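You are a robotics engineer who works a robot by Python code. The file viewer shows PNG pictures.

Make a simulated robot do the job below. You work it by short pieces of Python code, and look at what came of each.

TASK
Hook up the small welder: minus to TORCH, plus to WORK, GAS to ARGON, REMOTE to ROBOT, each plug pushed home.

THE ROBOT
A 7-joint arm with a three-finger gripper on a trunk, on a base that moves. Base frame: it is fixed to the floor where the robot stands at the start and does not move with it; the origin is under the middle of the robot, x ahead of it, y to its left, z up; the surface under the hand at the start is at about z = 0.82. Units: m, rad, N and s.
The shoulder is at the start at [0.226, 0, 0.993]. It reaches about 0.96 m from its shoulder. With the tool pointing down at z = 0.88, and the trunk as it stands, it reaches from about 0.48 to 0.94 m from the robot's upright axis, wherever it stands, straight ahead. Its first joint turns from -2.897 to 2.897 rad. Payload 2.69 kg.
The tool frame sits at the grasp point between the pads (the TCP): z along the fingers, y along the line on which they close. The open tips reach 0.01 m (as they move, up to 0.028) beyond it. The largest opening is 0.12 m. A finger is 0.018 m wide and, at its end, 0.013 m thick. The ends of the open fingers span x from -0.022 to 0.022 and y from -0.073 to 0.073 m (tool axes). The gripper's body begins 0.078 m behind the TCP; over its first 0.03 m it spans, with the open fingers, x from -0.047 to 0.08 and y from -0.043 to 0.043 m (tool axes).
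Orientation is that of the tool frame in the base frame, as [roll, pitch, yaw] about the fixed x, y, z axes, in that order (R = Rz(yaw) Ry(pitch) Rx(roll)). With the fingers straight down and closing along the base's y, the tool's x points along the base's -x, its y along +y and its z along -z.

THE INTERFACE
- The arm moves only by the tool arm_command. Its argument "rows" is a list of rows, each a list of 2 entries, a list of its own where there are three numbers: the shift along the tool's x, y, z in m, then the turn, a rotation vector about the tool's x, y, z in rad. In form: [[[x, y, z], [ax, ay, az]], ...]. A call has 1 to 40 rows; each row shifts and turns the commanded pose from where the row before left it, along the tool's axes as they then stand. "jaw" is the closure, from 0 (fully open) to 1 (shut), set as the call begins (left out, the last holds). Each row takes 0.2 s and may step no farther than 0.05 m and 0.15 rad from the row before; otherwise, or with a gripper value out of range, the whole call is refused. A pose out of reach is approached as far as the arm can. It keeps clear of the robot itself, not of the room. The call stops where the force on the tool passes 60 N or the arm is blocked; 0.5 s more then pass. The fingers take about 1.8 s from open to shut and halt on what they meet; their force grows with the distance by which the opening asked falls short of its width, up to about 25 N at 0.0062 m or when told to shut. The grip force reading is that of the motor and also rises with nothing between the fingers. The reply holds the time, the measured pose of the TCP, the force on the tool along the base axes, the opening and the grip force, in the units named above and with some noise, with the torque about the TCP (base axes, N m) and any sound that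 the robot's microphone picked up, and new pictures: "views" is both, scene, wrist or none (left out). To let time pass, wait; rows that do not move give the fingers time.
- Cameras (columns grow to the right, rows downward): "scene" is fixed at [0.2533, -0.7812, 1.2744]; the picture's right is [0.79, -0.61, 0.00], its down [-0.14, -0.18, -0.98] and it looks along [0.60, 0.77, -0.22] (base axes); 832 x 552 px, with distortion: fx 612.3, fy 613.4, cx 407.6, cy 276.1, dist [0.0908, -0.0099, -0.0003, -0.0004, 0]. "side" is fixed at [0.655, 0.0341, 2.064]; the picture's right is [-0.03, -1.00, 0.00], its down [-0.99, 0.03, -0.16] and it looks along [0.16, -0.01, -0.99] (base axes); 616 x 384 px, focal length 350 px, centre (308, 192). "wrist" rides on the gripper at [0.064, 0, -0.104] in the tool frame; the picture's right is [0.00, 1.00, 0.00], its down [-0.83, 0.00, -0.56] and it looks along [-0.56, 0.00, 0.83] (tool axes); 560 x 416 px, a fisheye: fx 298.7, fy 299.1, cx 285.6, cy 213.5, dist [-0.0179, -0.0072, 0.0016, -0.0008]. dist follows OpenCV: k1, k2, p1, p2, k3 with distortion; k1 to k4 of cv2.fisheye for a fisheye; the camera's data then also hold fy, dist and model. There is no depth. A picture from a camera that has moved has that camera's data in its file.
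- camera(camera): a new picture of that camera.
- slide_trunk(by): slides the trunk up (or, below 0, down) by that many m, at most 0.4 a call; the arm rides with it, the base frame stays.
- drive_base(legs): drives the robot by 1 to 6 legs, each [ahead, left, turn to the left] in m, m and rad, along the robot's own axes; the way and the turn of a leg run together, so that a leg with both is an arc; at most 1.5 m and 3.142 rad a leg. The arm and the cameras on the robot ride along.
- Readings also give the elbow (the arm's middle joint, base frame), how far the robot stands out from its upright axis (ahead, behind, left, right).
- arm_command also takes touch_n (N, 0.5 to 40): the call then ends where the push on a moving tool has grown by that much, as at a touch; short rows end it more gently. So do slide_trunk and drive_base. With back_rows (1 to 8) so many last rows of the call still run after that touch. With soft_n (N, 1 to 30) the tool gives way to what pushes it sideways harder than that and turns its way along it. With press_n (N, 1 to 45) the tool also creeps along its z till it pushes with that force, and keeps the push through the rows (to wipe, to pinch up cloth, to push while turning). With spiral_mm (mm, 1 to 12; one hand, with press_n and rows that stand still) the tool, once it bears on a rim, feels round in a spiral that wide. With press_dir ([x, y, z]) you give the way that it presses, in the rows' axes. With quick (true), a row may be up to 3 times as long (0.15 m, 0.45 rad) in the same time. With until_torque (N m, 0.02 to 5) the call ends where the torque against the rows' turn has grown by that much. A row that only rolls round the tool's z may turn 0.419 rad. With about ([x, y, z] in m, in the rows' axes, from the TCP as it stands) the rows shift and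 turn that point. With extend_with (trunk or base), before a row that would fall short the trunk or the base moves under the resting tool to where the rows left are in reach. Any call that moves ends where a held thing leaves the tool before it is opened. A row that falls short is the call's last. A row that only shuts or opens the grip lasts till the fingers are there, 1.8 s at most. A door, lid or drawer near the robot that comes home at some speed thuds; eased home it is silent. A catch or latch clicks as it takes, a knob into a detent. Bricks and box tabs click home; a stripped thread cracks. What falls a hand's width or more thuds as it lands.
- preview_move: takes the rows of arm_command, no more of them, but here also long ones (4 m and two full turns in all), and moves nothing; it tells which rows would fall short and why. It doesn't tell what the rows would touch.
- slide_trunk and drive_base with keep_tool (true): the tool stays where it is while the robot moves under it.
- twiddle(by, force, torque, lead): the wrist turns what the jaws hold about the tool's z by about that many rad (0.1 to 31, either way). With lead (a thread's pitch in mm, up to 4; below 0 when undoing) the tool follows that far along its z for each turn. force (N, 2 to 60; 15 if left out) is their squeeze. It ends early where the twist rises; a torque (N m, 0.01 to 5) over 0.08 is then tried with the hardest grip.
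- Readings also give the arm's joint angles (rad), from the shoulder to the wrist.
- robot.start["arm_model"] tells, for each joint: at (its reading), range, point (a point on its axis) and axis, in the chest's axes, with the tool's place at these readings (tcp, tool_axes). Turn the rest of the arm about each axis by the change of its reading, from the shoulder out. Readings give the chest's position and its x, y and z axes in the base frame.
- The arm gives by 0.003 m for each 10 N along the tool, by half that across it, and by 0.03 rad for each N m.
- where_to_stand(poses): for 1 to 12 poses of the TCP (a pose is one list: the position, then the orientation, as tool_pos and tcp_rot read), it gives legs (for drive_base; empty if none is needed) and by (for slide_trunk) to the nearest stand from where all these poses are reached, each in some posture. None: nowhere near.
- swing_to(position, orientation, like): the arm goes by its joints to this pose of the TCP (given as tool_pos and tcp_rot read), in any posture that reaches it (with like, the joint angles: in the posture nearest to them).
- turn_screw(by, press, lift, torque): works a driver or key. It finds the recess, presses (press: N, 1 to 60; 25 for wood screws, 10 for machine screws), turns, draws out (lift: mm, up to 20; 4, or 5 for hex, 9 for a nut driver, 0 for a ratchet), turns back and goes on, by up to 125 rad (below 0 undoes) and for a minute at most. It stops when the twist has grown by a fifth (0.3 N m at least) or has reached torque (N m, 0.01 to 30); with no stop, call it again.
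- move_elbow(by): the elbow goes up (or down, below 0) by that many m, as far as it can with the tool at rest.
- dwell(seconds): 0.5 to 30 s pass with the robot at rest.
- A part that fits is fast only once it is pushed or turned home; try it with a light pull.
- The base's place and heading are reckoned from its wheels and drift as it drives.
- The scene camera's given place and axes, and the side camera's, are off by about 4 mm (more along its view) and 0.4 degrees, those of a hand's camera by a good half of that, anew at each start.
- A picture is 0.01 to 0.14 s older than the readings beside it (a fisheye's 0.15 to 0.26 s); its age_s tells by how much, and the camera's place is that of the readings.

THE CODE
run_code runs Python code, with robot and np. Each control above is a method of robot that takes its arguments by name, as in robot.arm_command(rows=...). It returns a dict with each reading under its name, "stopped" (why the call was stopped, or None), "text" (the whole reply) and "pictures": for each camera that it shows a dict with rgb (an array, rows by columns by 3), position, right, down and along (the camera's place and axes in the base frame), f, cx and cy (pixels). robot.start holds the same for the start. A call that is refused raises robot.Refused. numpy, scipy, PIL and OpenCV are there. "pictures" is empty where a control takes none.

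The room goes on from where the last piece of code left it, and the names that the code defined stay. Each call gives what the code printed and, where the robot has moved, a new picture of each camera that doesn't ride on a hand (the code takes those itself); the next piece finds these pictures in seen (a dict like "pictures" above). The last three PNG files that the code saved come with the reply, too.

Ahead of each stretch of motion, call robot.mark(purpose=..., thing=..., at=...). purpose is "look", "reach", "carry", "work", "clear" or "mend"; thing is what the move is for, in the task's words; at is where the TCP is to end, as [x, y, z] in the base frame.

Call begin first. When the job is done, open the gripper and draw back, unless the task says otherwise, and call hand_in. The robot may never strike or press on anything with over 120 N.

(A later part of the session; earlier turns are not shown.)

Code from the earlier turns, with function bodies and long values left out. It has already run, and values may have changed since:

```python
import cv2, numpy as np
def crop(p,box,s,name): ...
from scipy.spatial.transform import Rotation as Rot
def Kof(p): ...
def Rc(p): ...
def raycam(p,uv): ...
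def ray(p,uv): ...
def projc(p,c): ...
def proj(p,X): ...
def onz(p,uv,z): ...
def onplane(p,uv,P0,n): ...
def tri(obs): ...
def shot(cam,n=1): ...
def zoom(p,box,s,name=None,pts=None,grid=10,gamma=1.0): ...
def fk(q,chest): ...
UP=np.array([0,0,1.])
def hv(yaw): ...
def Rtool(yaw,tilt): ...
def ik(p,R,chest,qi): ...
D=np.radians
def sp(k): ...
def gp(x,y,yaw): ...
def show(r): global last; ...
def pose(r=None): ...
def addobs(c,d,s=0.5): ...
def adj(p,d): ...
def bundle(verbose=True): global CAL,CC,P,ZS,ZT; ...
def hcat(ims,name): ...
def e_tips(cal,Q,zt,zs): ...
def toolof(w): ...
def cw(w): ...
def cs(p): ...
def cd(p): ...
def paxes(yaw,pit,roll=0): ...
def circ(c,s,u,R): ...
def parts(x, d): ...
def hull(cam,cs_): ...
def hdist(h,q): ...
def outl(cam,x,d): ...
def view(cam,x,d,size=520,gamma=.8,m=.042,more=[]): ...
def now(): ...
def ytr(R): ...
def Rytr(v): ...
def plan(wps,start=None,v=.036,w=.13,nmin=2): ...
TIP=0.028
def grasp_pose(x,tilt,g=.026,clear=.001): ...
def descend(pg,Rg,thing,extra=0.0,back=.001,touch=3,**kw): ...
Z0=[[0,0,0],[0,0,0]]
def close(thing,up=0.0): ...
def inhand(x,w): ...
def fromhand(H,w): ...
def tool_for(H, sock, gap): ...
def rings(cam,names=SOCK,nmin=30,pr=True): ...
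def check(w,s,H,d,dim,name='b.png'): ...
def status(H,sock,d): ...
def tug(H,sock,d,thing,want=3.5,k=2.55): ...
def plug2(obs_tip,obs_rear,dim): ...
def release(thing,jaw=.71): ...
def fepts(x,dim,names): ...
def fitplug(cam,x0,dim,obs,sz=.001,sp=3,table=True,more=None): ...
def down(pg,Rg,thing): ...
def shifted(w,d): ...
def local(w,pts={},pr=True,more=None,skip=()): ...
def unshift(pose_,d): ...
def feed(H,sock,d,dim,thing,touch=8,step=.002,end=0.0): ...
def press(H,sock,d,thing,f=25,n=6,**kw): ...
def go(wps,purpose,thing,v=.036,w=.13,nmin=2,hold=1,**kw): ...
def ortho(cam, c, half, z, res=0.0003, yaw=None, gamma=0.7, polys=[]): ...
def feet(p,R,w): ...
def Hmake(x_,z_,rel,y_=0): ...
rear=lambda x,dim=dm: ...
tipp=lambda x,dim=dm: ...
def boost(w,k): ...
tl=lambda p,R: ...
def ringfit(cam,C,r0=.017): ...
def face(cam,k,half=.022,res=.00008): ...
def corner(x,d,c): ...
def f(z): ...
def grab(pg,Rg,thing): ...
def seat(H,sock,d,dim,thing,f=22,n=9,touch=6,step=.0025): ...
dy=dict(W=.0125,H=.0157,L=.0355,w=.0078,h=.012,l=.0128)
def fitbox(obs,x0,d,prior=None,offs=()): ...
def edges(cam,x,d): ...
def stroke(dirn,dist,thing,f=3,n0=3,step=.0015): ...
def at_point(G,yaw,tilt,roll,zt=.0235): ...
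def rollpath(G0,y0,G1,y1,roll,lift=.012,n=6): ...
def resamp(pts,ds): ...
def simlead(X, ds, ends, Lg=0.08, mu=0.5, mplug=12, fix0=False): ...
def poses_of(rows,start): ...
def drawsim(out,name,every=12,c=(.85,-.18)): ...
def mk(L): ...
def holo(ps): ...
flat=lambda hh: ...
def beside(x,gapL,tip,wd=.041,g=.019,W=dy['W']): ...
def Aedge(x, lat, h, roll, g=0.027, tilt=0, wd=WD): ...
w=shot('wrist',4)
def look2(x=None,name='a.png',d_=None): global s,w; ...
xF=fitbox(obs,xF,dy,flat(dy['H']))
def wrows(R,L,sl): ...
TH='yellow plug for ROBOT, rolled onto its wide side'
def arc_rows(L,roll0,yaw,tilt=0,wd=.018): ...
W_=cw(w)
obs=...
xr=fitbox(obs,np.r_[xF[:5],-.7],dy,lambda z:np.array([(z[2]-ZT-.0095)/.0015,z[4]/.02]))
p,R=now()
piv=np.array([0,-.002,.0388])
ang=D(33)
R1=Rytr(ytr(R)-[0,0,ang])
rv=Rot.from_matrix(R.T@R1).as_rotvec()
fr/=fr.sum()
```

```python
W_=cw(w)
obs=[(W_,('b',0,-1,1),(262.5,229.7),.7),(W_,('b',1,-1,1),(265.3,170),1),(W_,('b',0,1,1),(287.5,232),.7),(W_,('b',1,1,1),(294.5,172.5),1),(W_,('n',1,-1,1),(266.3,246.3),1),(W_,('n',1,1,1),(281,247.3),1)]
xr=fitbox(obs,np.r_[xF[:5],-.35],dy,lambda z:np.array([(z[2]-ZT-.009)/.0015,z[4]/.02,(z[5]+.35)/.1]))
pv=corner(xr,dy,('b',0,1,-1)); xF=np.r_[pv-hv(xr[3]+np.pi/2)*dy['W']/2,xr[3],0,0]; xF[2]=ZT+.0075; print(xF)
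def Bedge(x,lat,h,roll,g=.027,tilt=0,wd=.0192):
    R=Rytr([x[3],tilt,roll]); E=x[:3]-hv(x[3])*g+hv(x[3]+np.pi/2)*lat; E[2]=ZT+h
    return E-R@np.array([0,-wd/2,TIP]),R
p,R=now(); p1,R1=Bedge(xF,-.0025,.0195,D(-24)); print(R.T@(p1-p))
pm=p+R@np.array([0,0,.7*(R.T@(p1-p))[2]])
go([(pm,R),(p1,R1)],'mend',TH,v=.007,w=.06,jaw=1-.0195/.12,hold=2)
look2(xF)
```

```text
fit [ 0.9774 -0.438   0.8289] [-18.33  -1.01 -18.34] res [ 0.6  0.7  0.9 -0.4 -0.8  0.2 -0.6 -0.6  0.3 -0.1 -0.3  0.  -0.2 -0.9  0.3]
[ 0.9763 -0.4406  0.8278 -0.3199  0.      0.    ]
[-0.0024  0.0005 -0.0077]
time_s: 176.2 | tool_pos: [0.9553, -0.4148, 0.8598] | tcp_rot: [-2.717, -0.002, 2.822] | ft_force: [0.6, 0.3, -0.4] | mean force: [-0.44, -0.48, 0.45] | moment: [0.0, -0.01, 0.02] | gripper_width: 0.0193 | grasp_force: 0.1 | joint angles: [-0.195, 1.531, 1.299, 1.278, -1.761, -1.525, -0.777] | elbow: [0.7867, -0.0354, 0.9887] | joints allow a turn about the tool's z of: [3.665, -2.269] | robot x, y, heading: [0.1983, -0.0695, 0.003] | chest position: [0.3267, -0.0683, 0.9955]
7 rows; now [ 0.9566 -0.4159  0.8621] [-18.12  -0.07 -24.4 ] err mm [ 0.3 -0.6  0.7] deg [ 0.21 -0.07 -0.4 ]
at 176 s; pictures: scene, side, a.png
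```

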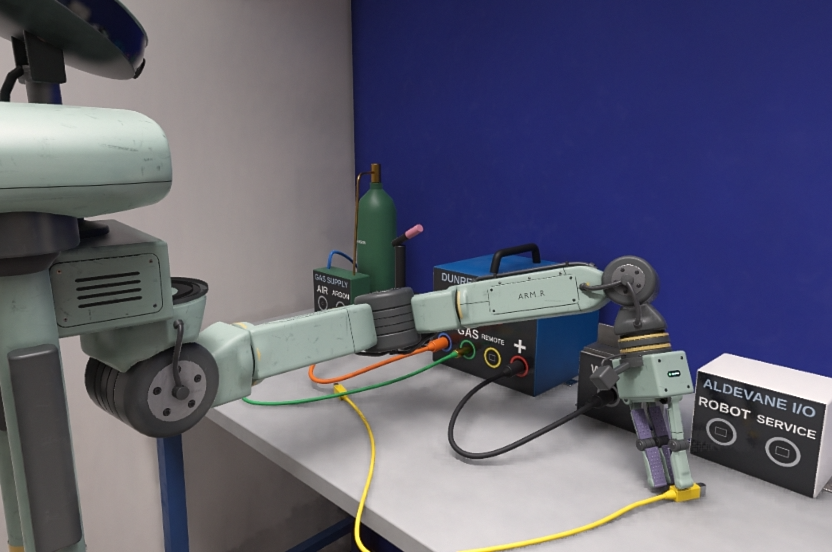

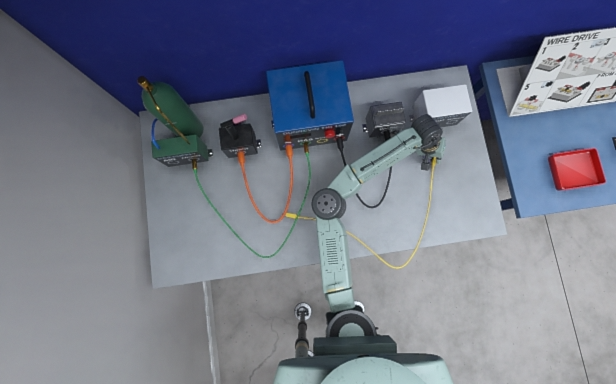

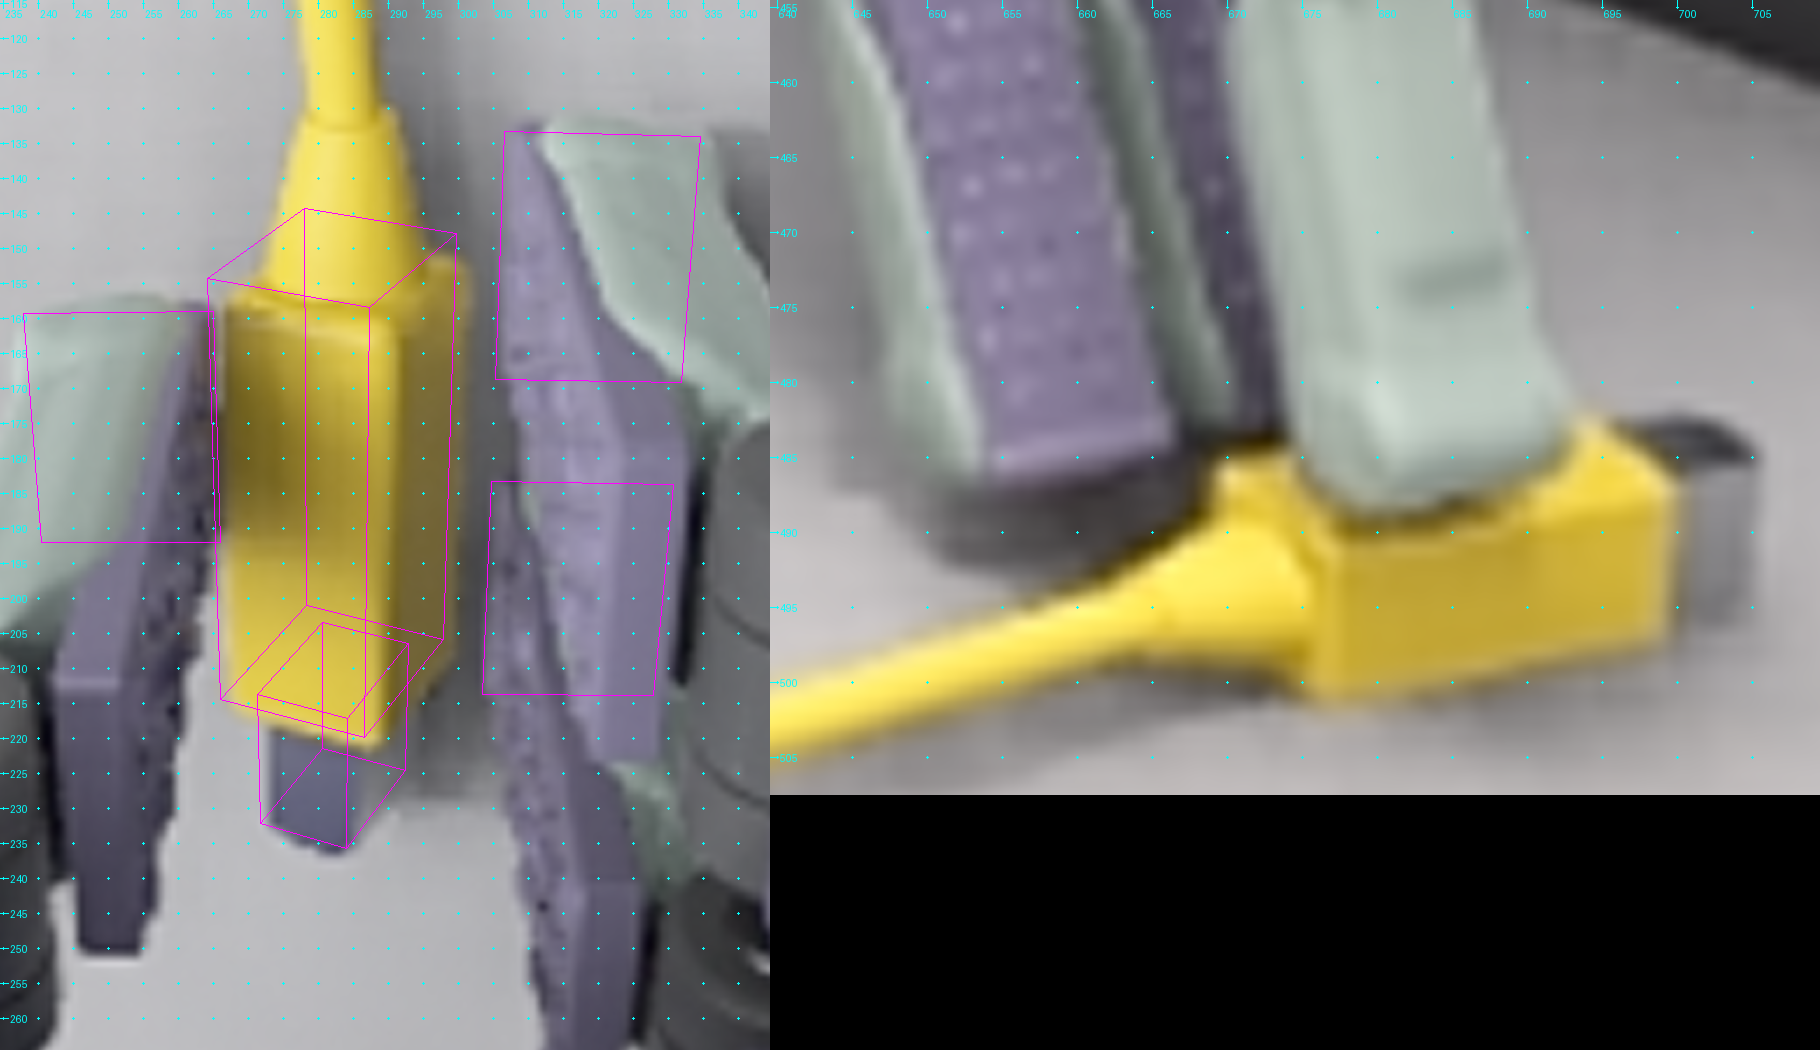

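```python
W_=cw(w)
obs=[(W_,('b',0,-1,1),(267.0,217.3),.7),(W_,('b',1,-1,1),(266,158.5),1),(W_,('b',0,1,1),(288.8,222),.7),(W_,('b',1,1,1),(290.7,163),1),(W_,('b',1,1,-1),(302.5,151.8),.7),(W_,('b',0,1,-1),(299,209),1),(W_,('n',1,-1,1),(272.7,234.7),1),(W_,('n',1,1,1),(284.3,237.7),1)]
xF=fitbox(obs,xF,dy,flat(dy['H'])); p,R=now(); sl=hv(xF[3]+np.pi/2); dyaw=xF[3]-ytr(R)[0]; print(np.degrees(dyaw))
z0=last['tool_pos'][2]; robot.mark(purpose='work',thing=TH,at=(p-UP*.003+sl*.003).tolist())
rows=wrows(R,[(2.2,-.4),(.8,-1.0)]+[(0,-.8)]*6,sl); rows[0][1]=(R.T@UP*dyaw).tolist()
r=show(robot.arm_command(rows=rows,touch_n=2.5,about=[0,-.0096,TIP])); print('dz',r['tool_pos'][2]-z0)
look2()
```

```text
fit [ 0.9782 -0.4404  0.8276] [-19.58  -0.17  -0.12] res [ 0.5 -0.3  1.  -0.7 -1.1  1.5 -0.4 -0.3 -0.2 -0.2  0.  -0.3 -0.1 -0.1  0.6  0.6 -0.5 -0.3 -0.2]
-1.4648068792234403
time_s: 178.3 | tool_pos: [0.9588, -0.4122, 0.8562] | tcp_rot: [-2.716, -0.002, 2.79] | ft_force: [1.0, 0.6, 0.2] | moment: [0.01, 0.0, -0.03] | gripper_width: 0.0193 | grasp_force: 0.1 | joint angles: [-0.19, 1.524, 1.297, 1.26, -1.763, -1.536, -0.735] | elbow: [0.7865, -0.0335, 0.9886] | joints allow a turn about the tool's z of: [3.665, -2.269] | robot x, y, heading: [0.1983, -0.0695, 0.003] | chest position: [0.3267, -0.0682, 0.9955] | stopped in row 8: the force on the tool changed by as much as was asked; the commanded pose now lies on the row's line, as far along as the tool got
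dz -0.0036000000000000476
at 178 s; pictures: scene, side, a.png
```

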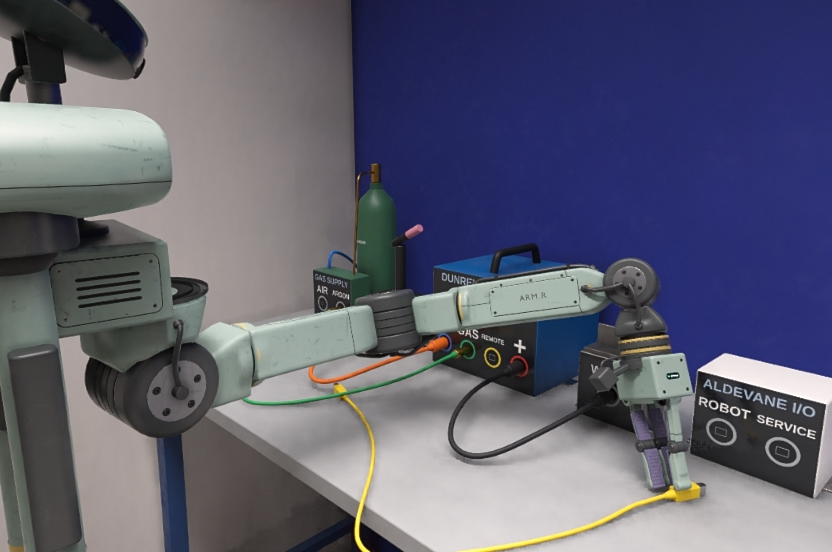

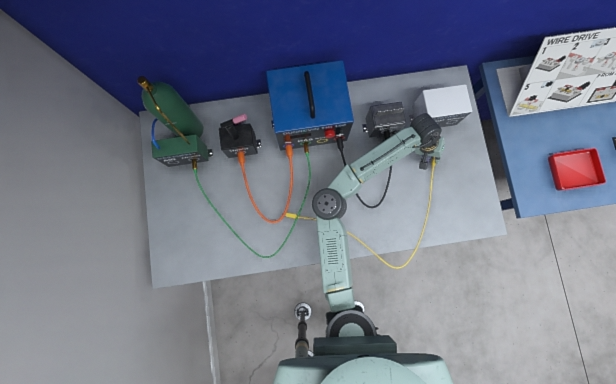

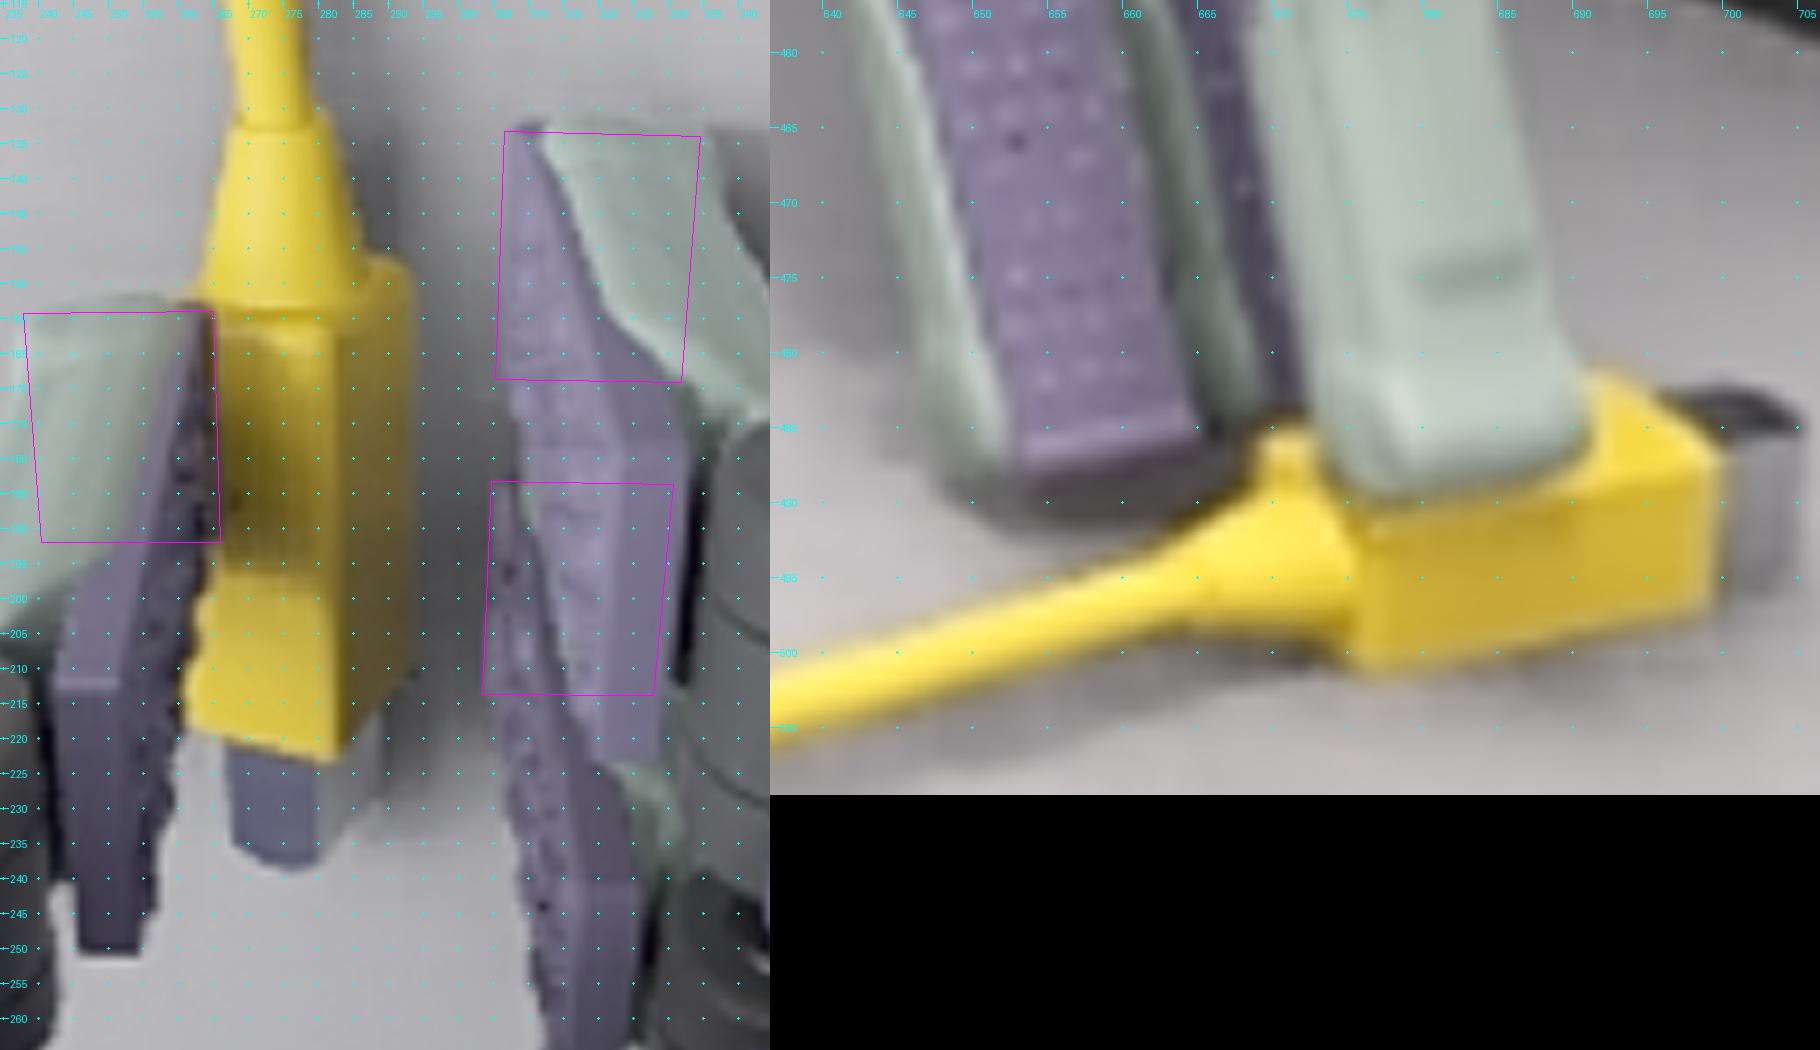

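```python
p,R=now(); robot.mark(purpose='work',thing=TH,at=(p-UP*.001-sl*.0096).tolist())
show(robot.arm_command(rows=wrows(R,[(0,-1.4),(-.6,0),(-2.4,0.1),(-2.4,0),(-2.2,-.3),(-2,-.6)],sl)+[Z0]*2))
look2()
```

```text
time_s: 180.0 | tool_pos: [0.9546, -0.4213, 0.8569] | tcp_rot: [-2.713, 0.002, 2.793] | ft_force: [0.1, -1.6, 2.8] | mean force: [0.24, -0.87, 2.82] | moment: [-0.07, 0.06, 0.02] | gripper_width: 0.0195 | grasp_force: 0.6 | joint angles: [-0.175, 1.522, 1.295, 1.258, -1.756, -1.531, -0.745] | elbow: [0.7873, -0.0405, 0.9888] | joints allow a turn about the tool's z of: [3.665, -2.269] | robot x, y, heading: [0.1983, -0.0695, 0.003] | chest position: [0.3266, -0.0682, 0.9956]
at 180 s; pictures: scene, side, a.png
```

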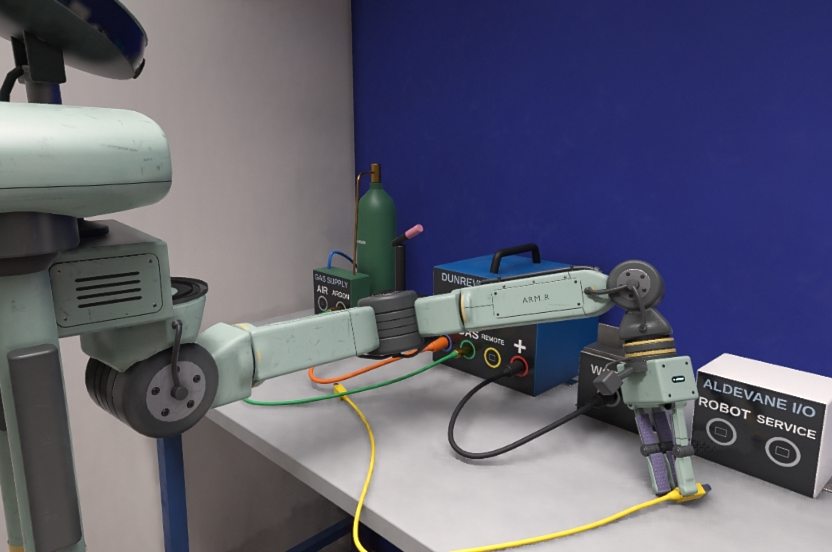

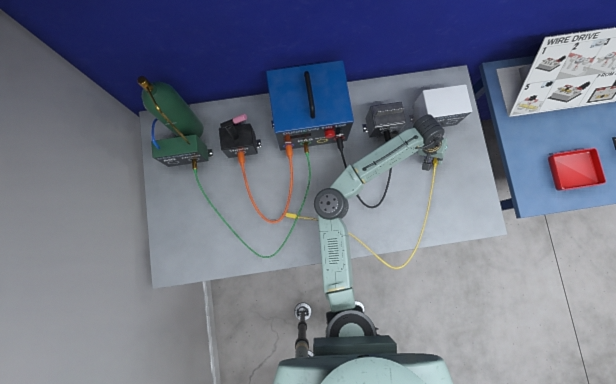

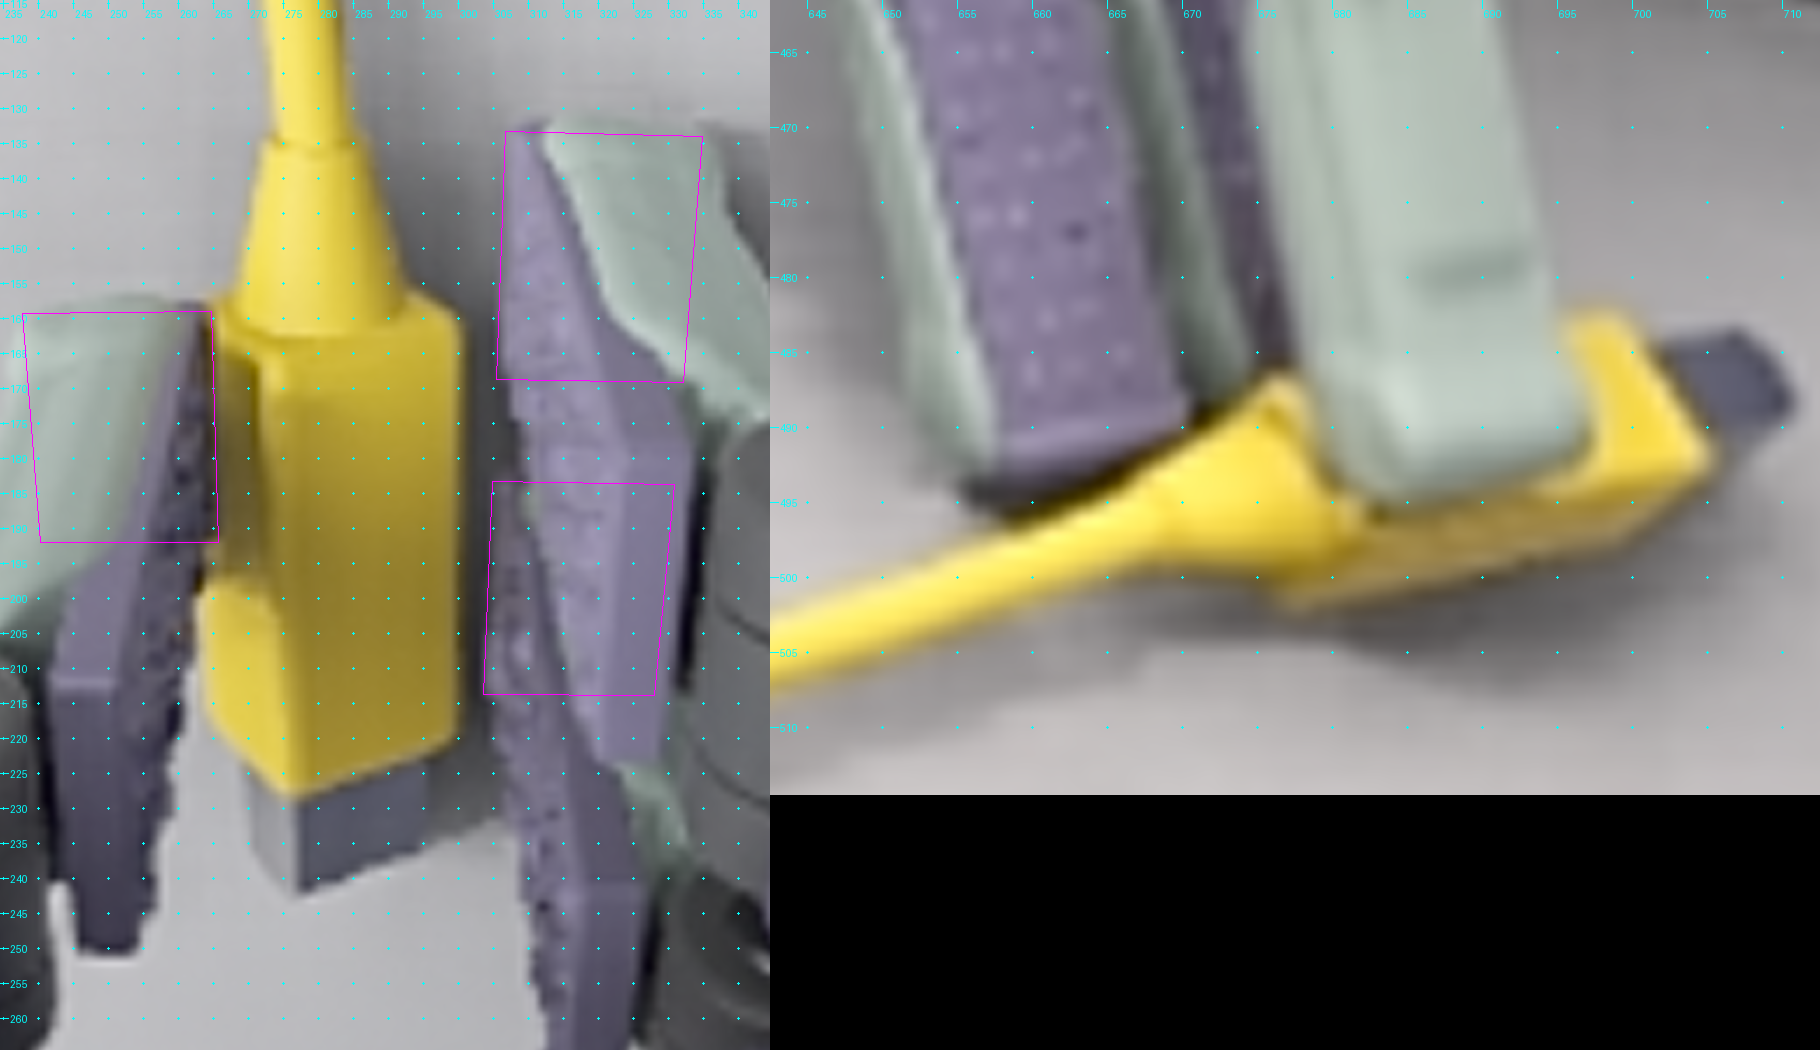

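```python
W_=cw(w)
obs=[(W_,('b',0,1,1),(277,229),.7),(W_,('b',1,1,1),(273.5,167),1.2),(W_,('b',1,1,-1),(301.2,160),.7),(W_,('b',0,1,-1),(300.3,221),.7),(W_,('b',0,-1,1),(264,217.3),1),(W_,('n',1,1,1),(277.3,242.8),.7),(W_,('n',1,1,-1),(295.3,236.7),.7),(W_,('n',1,-1,1),(270.5,235),1)]
def report(xr):
    p,R=toolof(w); print(np.degrees(ytr(R)).round(1),'rel',np.degrees(xr[5]-ytr(R)[2]).round(1))
    for nm,c in [('far front',('b',0,1,-1)),('far rear',('b',1,1,-1)),('near front',('b',0,-1,1)),('near rear',('b',1,-1,1)),('ridge',('b',.5,1,1)),('pivot',('b',.5,-1,-1))]: print(nm,((R.T@(corner(xr,dy,c)-p))*1e3).round(1))
xr=fitbox(obs,np.r_[xF[:5],.6],dy,lambda z:np.array([(z[2]-ZT-.0095)/.0015,z[4]/.02])); report(xr)
rows=arc_rows([(-1.5,-.7,-23.5),(-2.9,-1.7,-21.7)],-24.5,xF[3],wd=-.0193)
show(robot.arm_command(rows=rows+[Z0]*2))
look2()
```

```text
fit [ 0.9756 -0.4456  0.8275] [-19.43  -0.95  34.08] res [-1.9 -0.3 -0.   0.2  0.7 -0.2  0.4 -2.   0.6 -0.  -0.1  1.5 -0.   0.  -0.   1.5 -1.5 -0.8]
[-20.    0.  -24.6] rel 58.7
far front [-28.2   8.5  31.6]
far rear [ 7.3  7.9 31.2]
near front [-28.5 -11.4  34.1]
near rear [  7.  -12.   33.7]
ridge [-10.8  -5.2  23.2]
pivot [-10.5   1.7  42.1]
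time_s: 181.0 | tool_pos: [0.9524, -0.425, 0.8554] | tcp_rot: [-2.767, -0.005, 2.791] | ft_force: [0.0, -1.2, 2.5] | mean force: [-0.15, -1.47, 3.08] | moment: [-0.06, 0.02, 0.01] | gripper_width: 0.0195 | grasp_force: 1.1 | joint angles: [-0.147, 1.543, 1.312, 1.244, -1.74, -1.553, -0.761] | elbow: [0.7878, -0.0517, 0.9928] | joints allow a turn about the tool's z of: [3.665, -2.269] | robot x, y, heading: [0.1983, -0.0695, 0.003] | chest position: [0.3265, -0.0682, 0.9956]
at 181 s; pictures: scene, side, a.png
```

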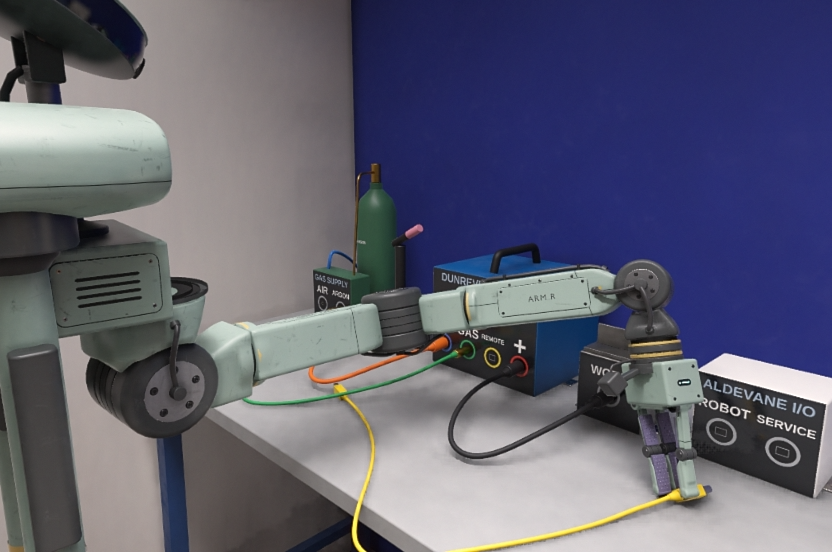

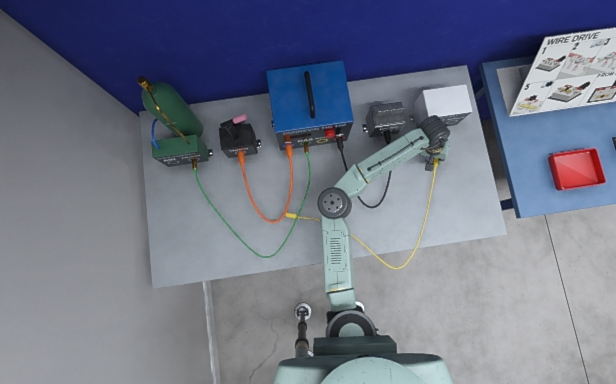

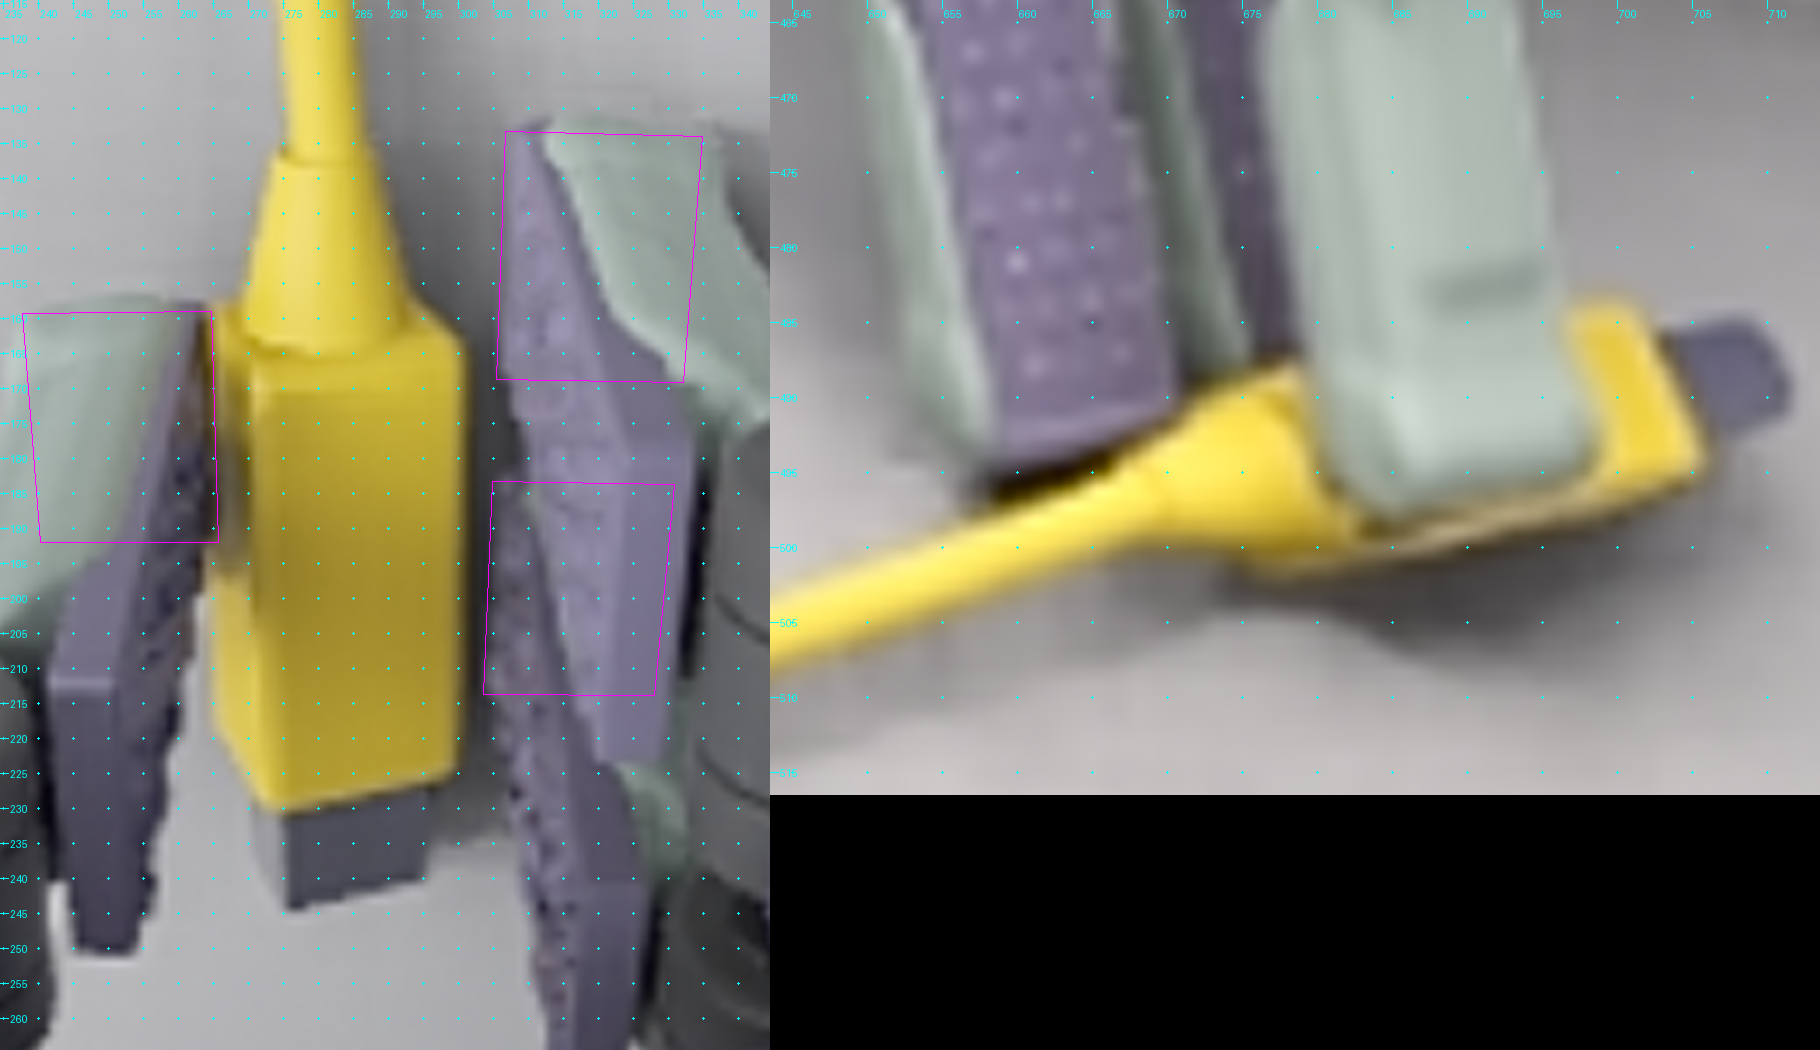

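```python
p,R=now(); robot.mark(purpose='work',thing=TH,at=(p-UP*.003-sl*.006).tolist())
show(robot.arm_command(rows=arc_rows([(-1.8,-1.4,-19.7)],-21.6,xF[3],wd=-.0193)))
show(robot.arm_command(rows=arc_rows([(-1.6,-.5,-18.5),(-2.6,-1.5,-16.5)],-19.7,xF[3],wd=-.0193)+[Z0]*2,jaw=1-.0162/.12))
look2()
```

```text
time_s: 181.6 | tool_pos: [0.9518, -0.4265, 0.853] | tcp_rot: [-2.8, -0.007, 2.791] | ft_force: [-0.2, 0.5, -0.2] | moment: [0.0, -0.01, 0.01] | gripper_width: 0.0195 | grasp_force: 0.4 | joint angles: [-0.129, 1.555, 1.326, 1.237, -1.726, -1.566, -0.775] | elbow: [0.7882, -0.0586, 1.0004] | joints allow a turn about the tool's z of: [3.665, -2.269] | robot x, y, heading: [0.1984, -0.0695, 0.003] | chest position: [0.3267, -0.0682, 0.9955]
time_s: 183.4 | tool_pos: [0.9508, -0.4293, 0.852] | tcp_rot: [-2.854, -0.004, 2.794] | ft_force: [0.4, -0.2, 0.6] | mean force: [0.02, 0.17, 0.72] | moment: [-0.02, -0.02, -0.01] | gripper_width: 0.0167 | grasp_force: 0.6 | joint angles: [-0.103, 1.574, 1.344, 1.227, -1.703, -1.583, -0.794] | elbow: [0.7906, -0.0648, 1.0031] | joints allow a turn about the tool's z of: [3.665, -2.269] | robot x, y, heading: [0.1984, -0.0695, 0.003] | chest position: [0.3268, -0.0682, 0.9955] | stopped in row 4: the held thing left the tool; the commanded pose is now the measured one
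at 183 s; pictures: scene, side, a.png
```

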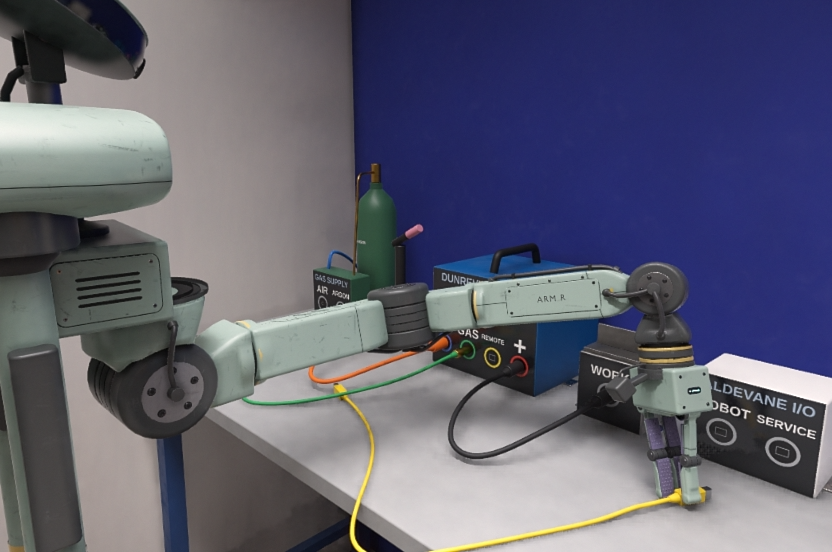

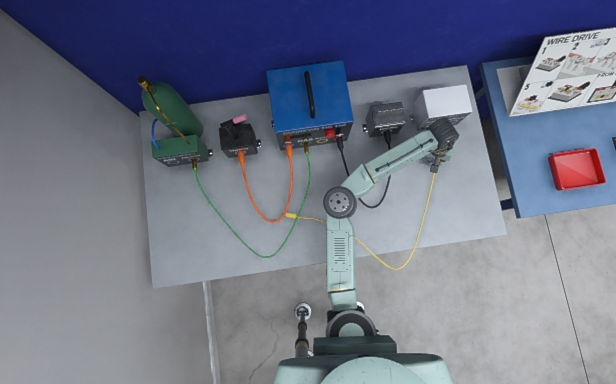

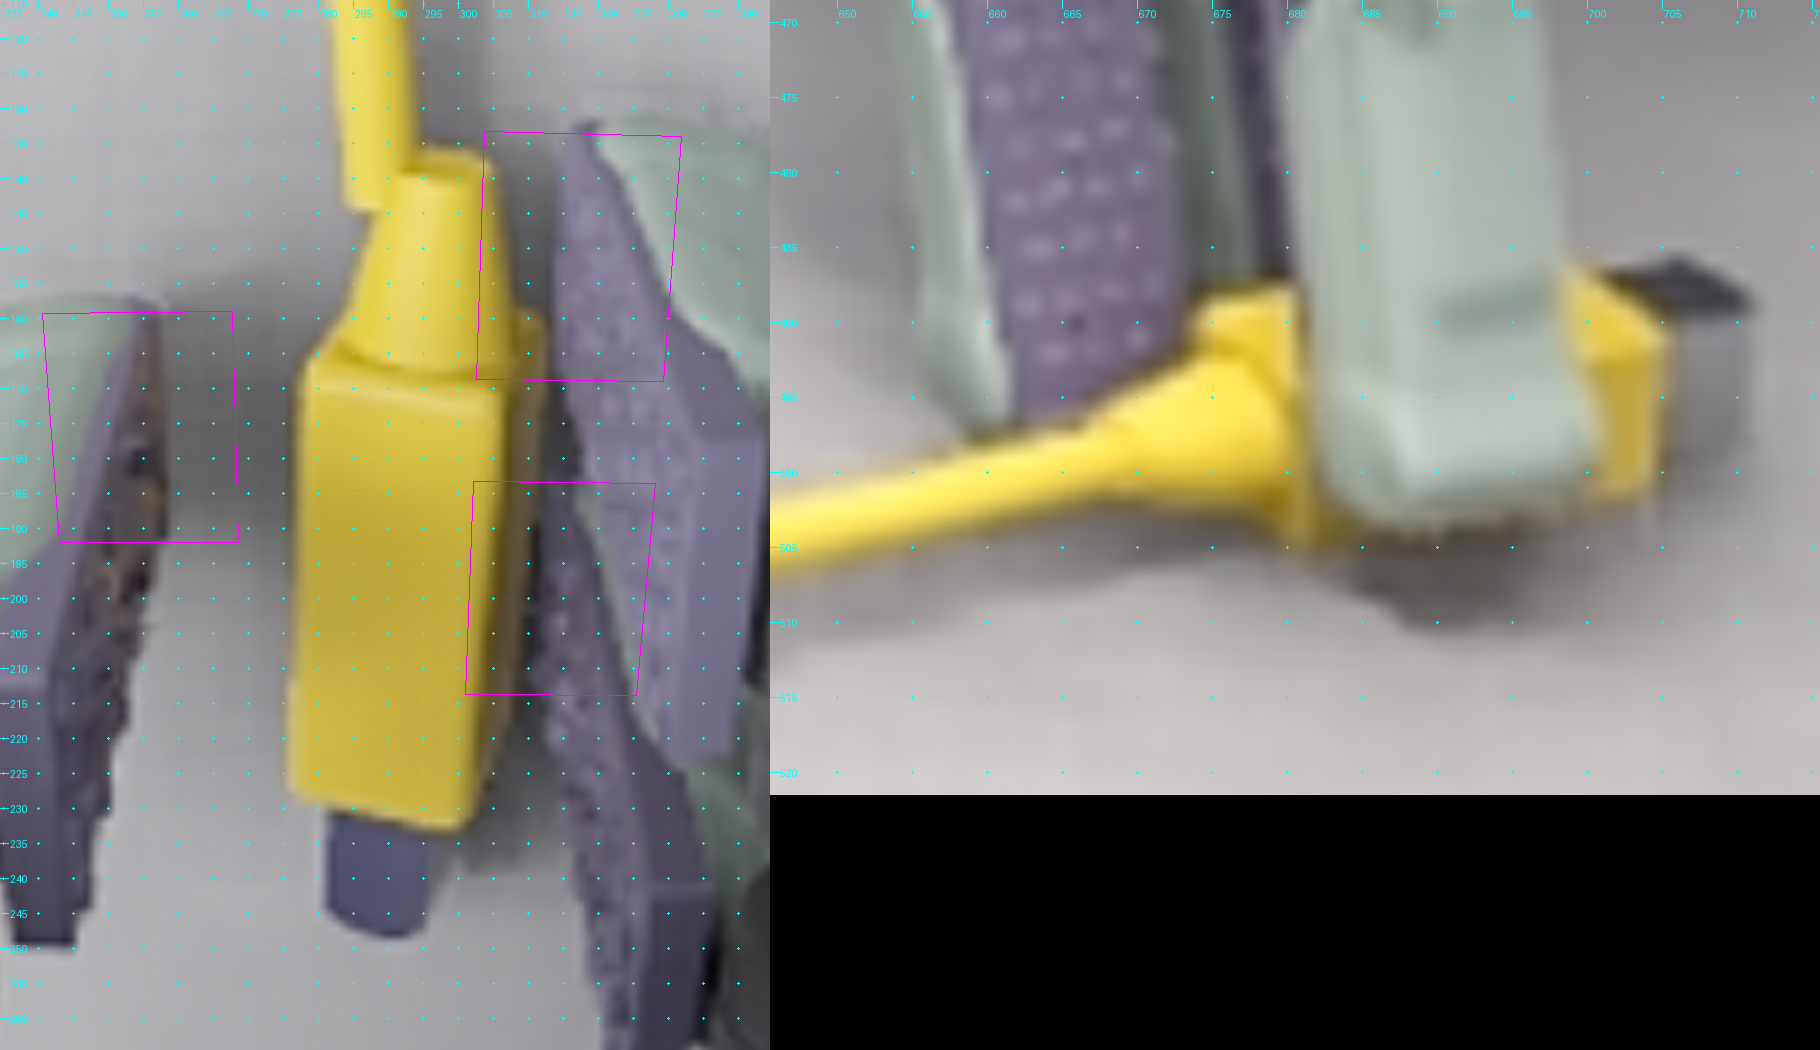

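```python
show(robot.dwell(seconds=.5)); look2()
```

```text
time_s: 183.9 | tool_pos: [0.9507, -0.4295, 0.8521] | tcp_rot: [-2.854, -0.004, 2.794] | ft_force: [0.2, 0.7, 0.1] | mean force: [0.02, -0.15, 0.11] | moment: [0.04, -0.01, 0.03] | gripper_width: 0.0167 | grasp_force: 0.2 | joint angles: [-0.103, 1.574, 1.344, 1.227, -1.703, -1.583, -0.794] | elbow: [0.7884, -0.0661, 1.0049] | robot x, y, heading: [0.1983, -0.0695, 0.003] | chest position: [0.3267, -0.0683, 0.9955]
at 184 s; pictures: scene, side, a.png
```

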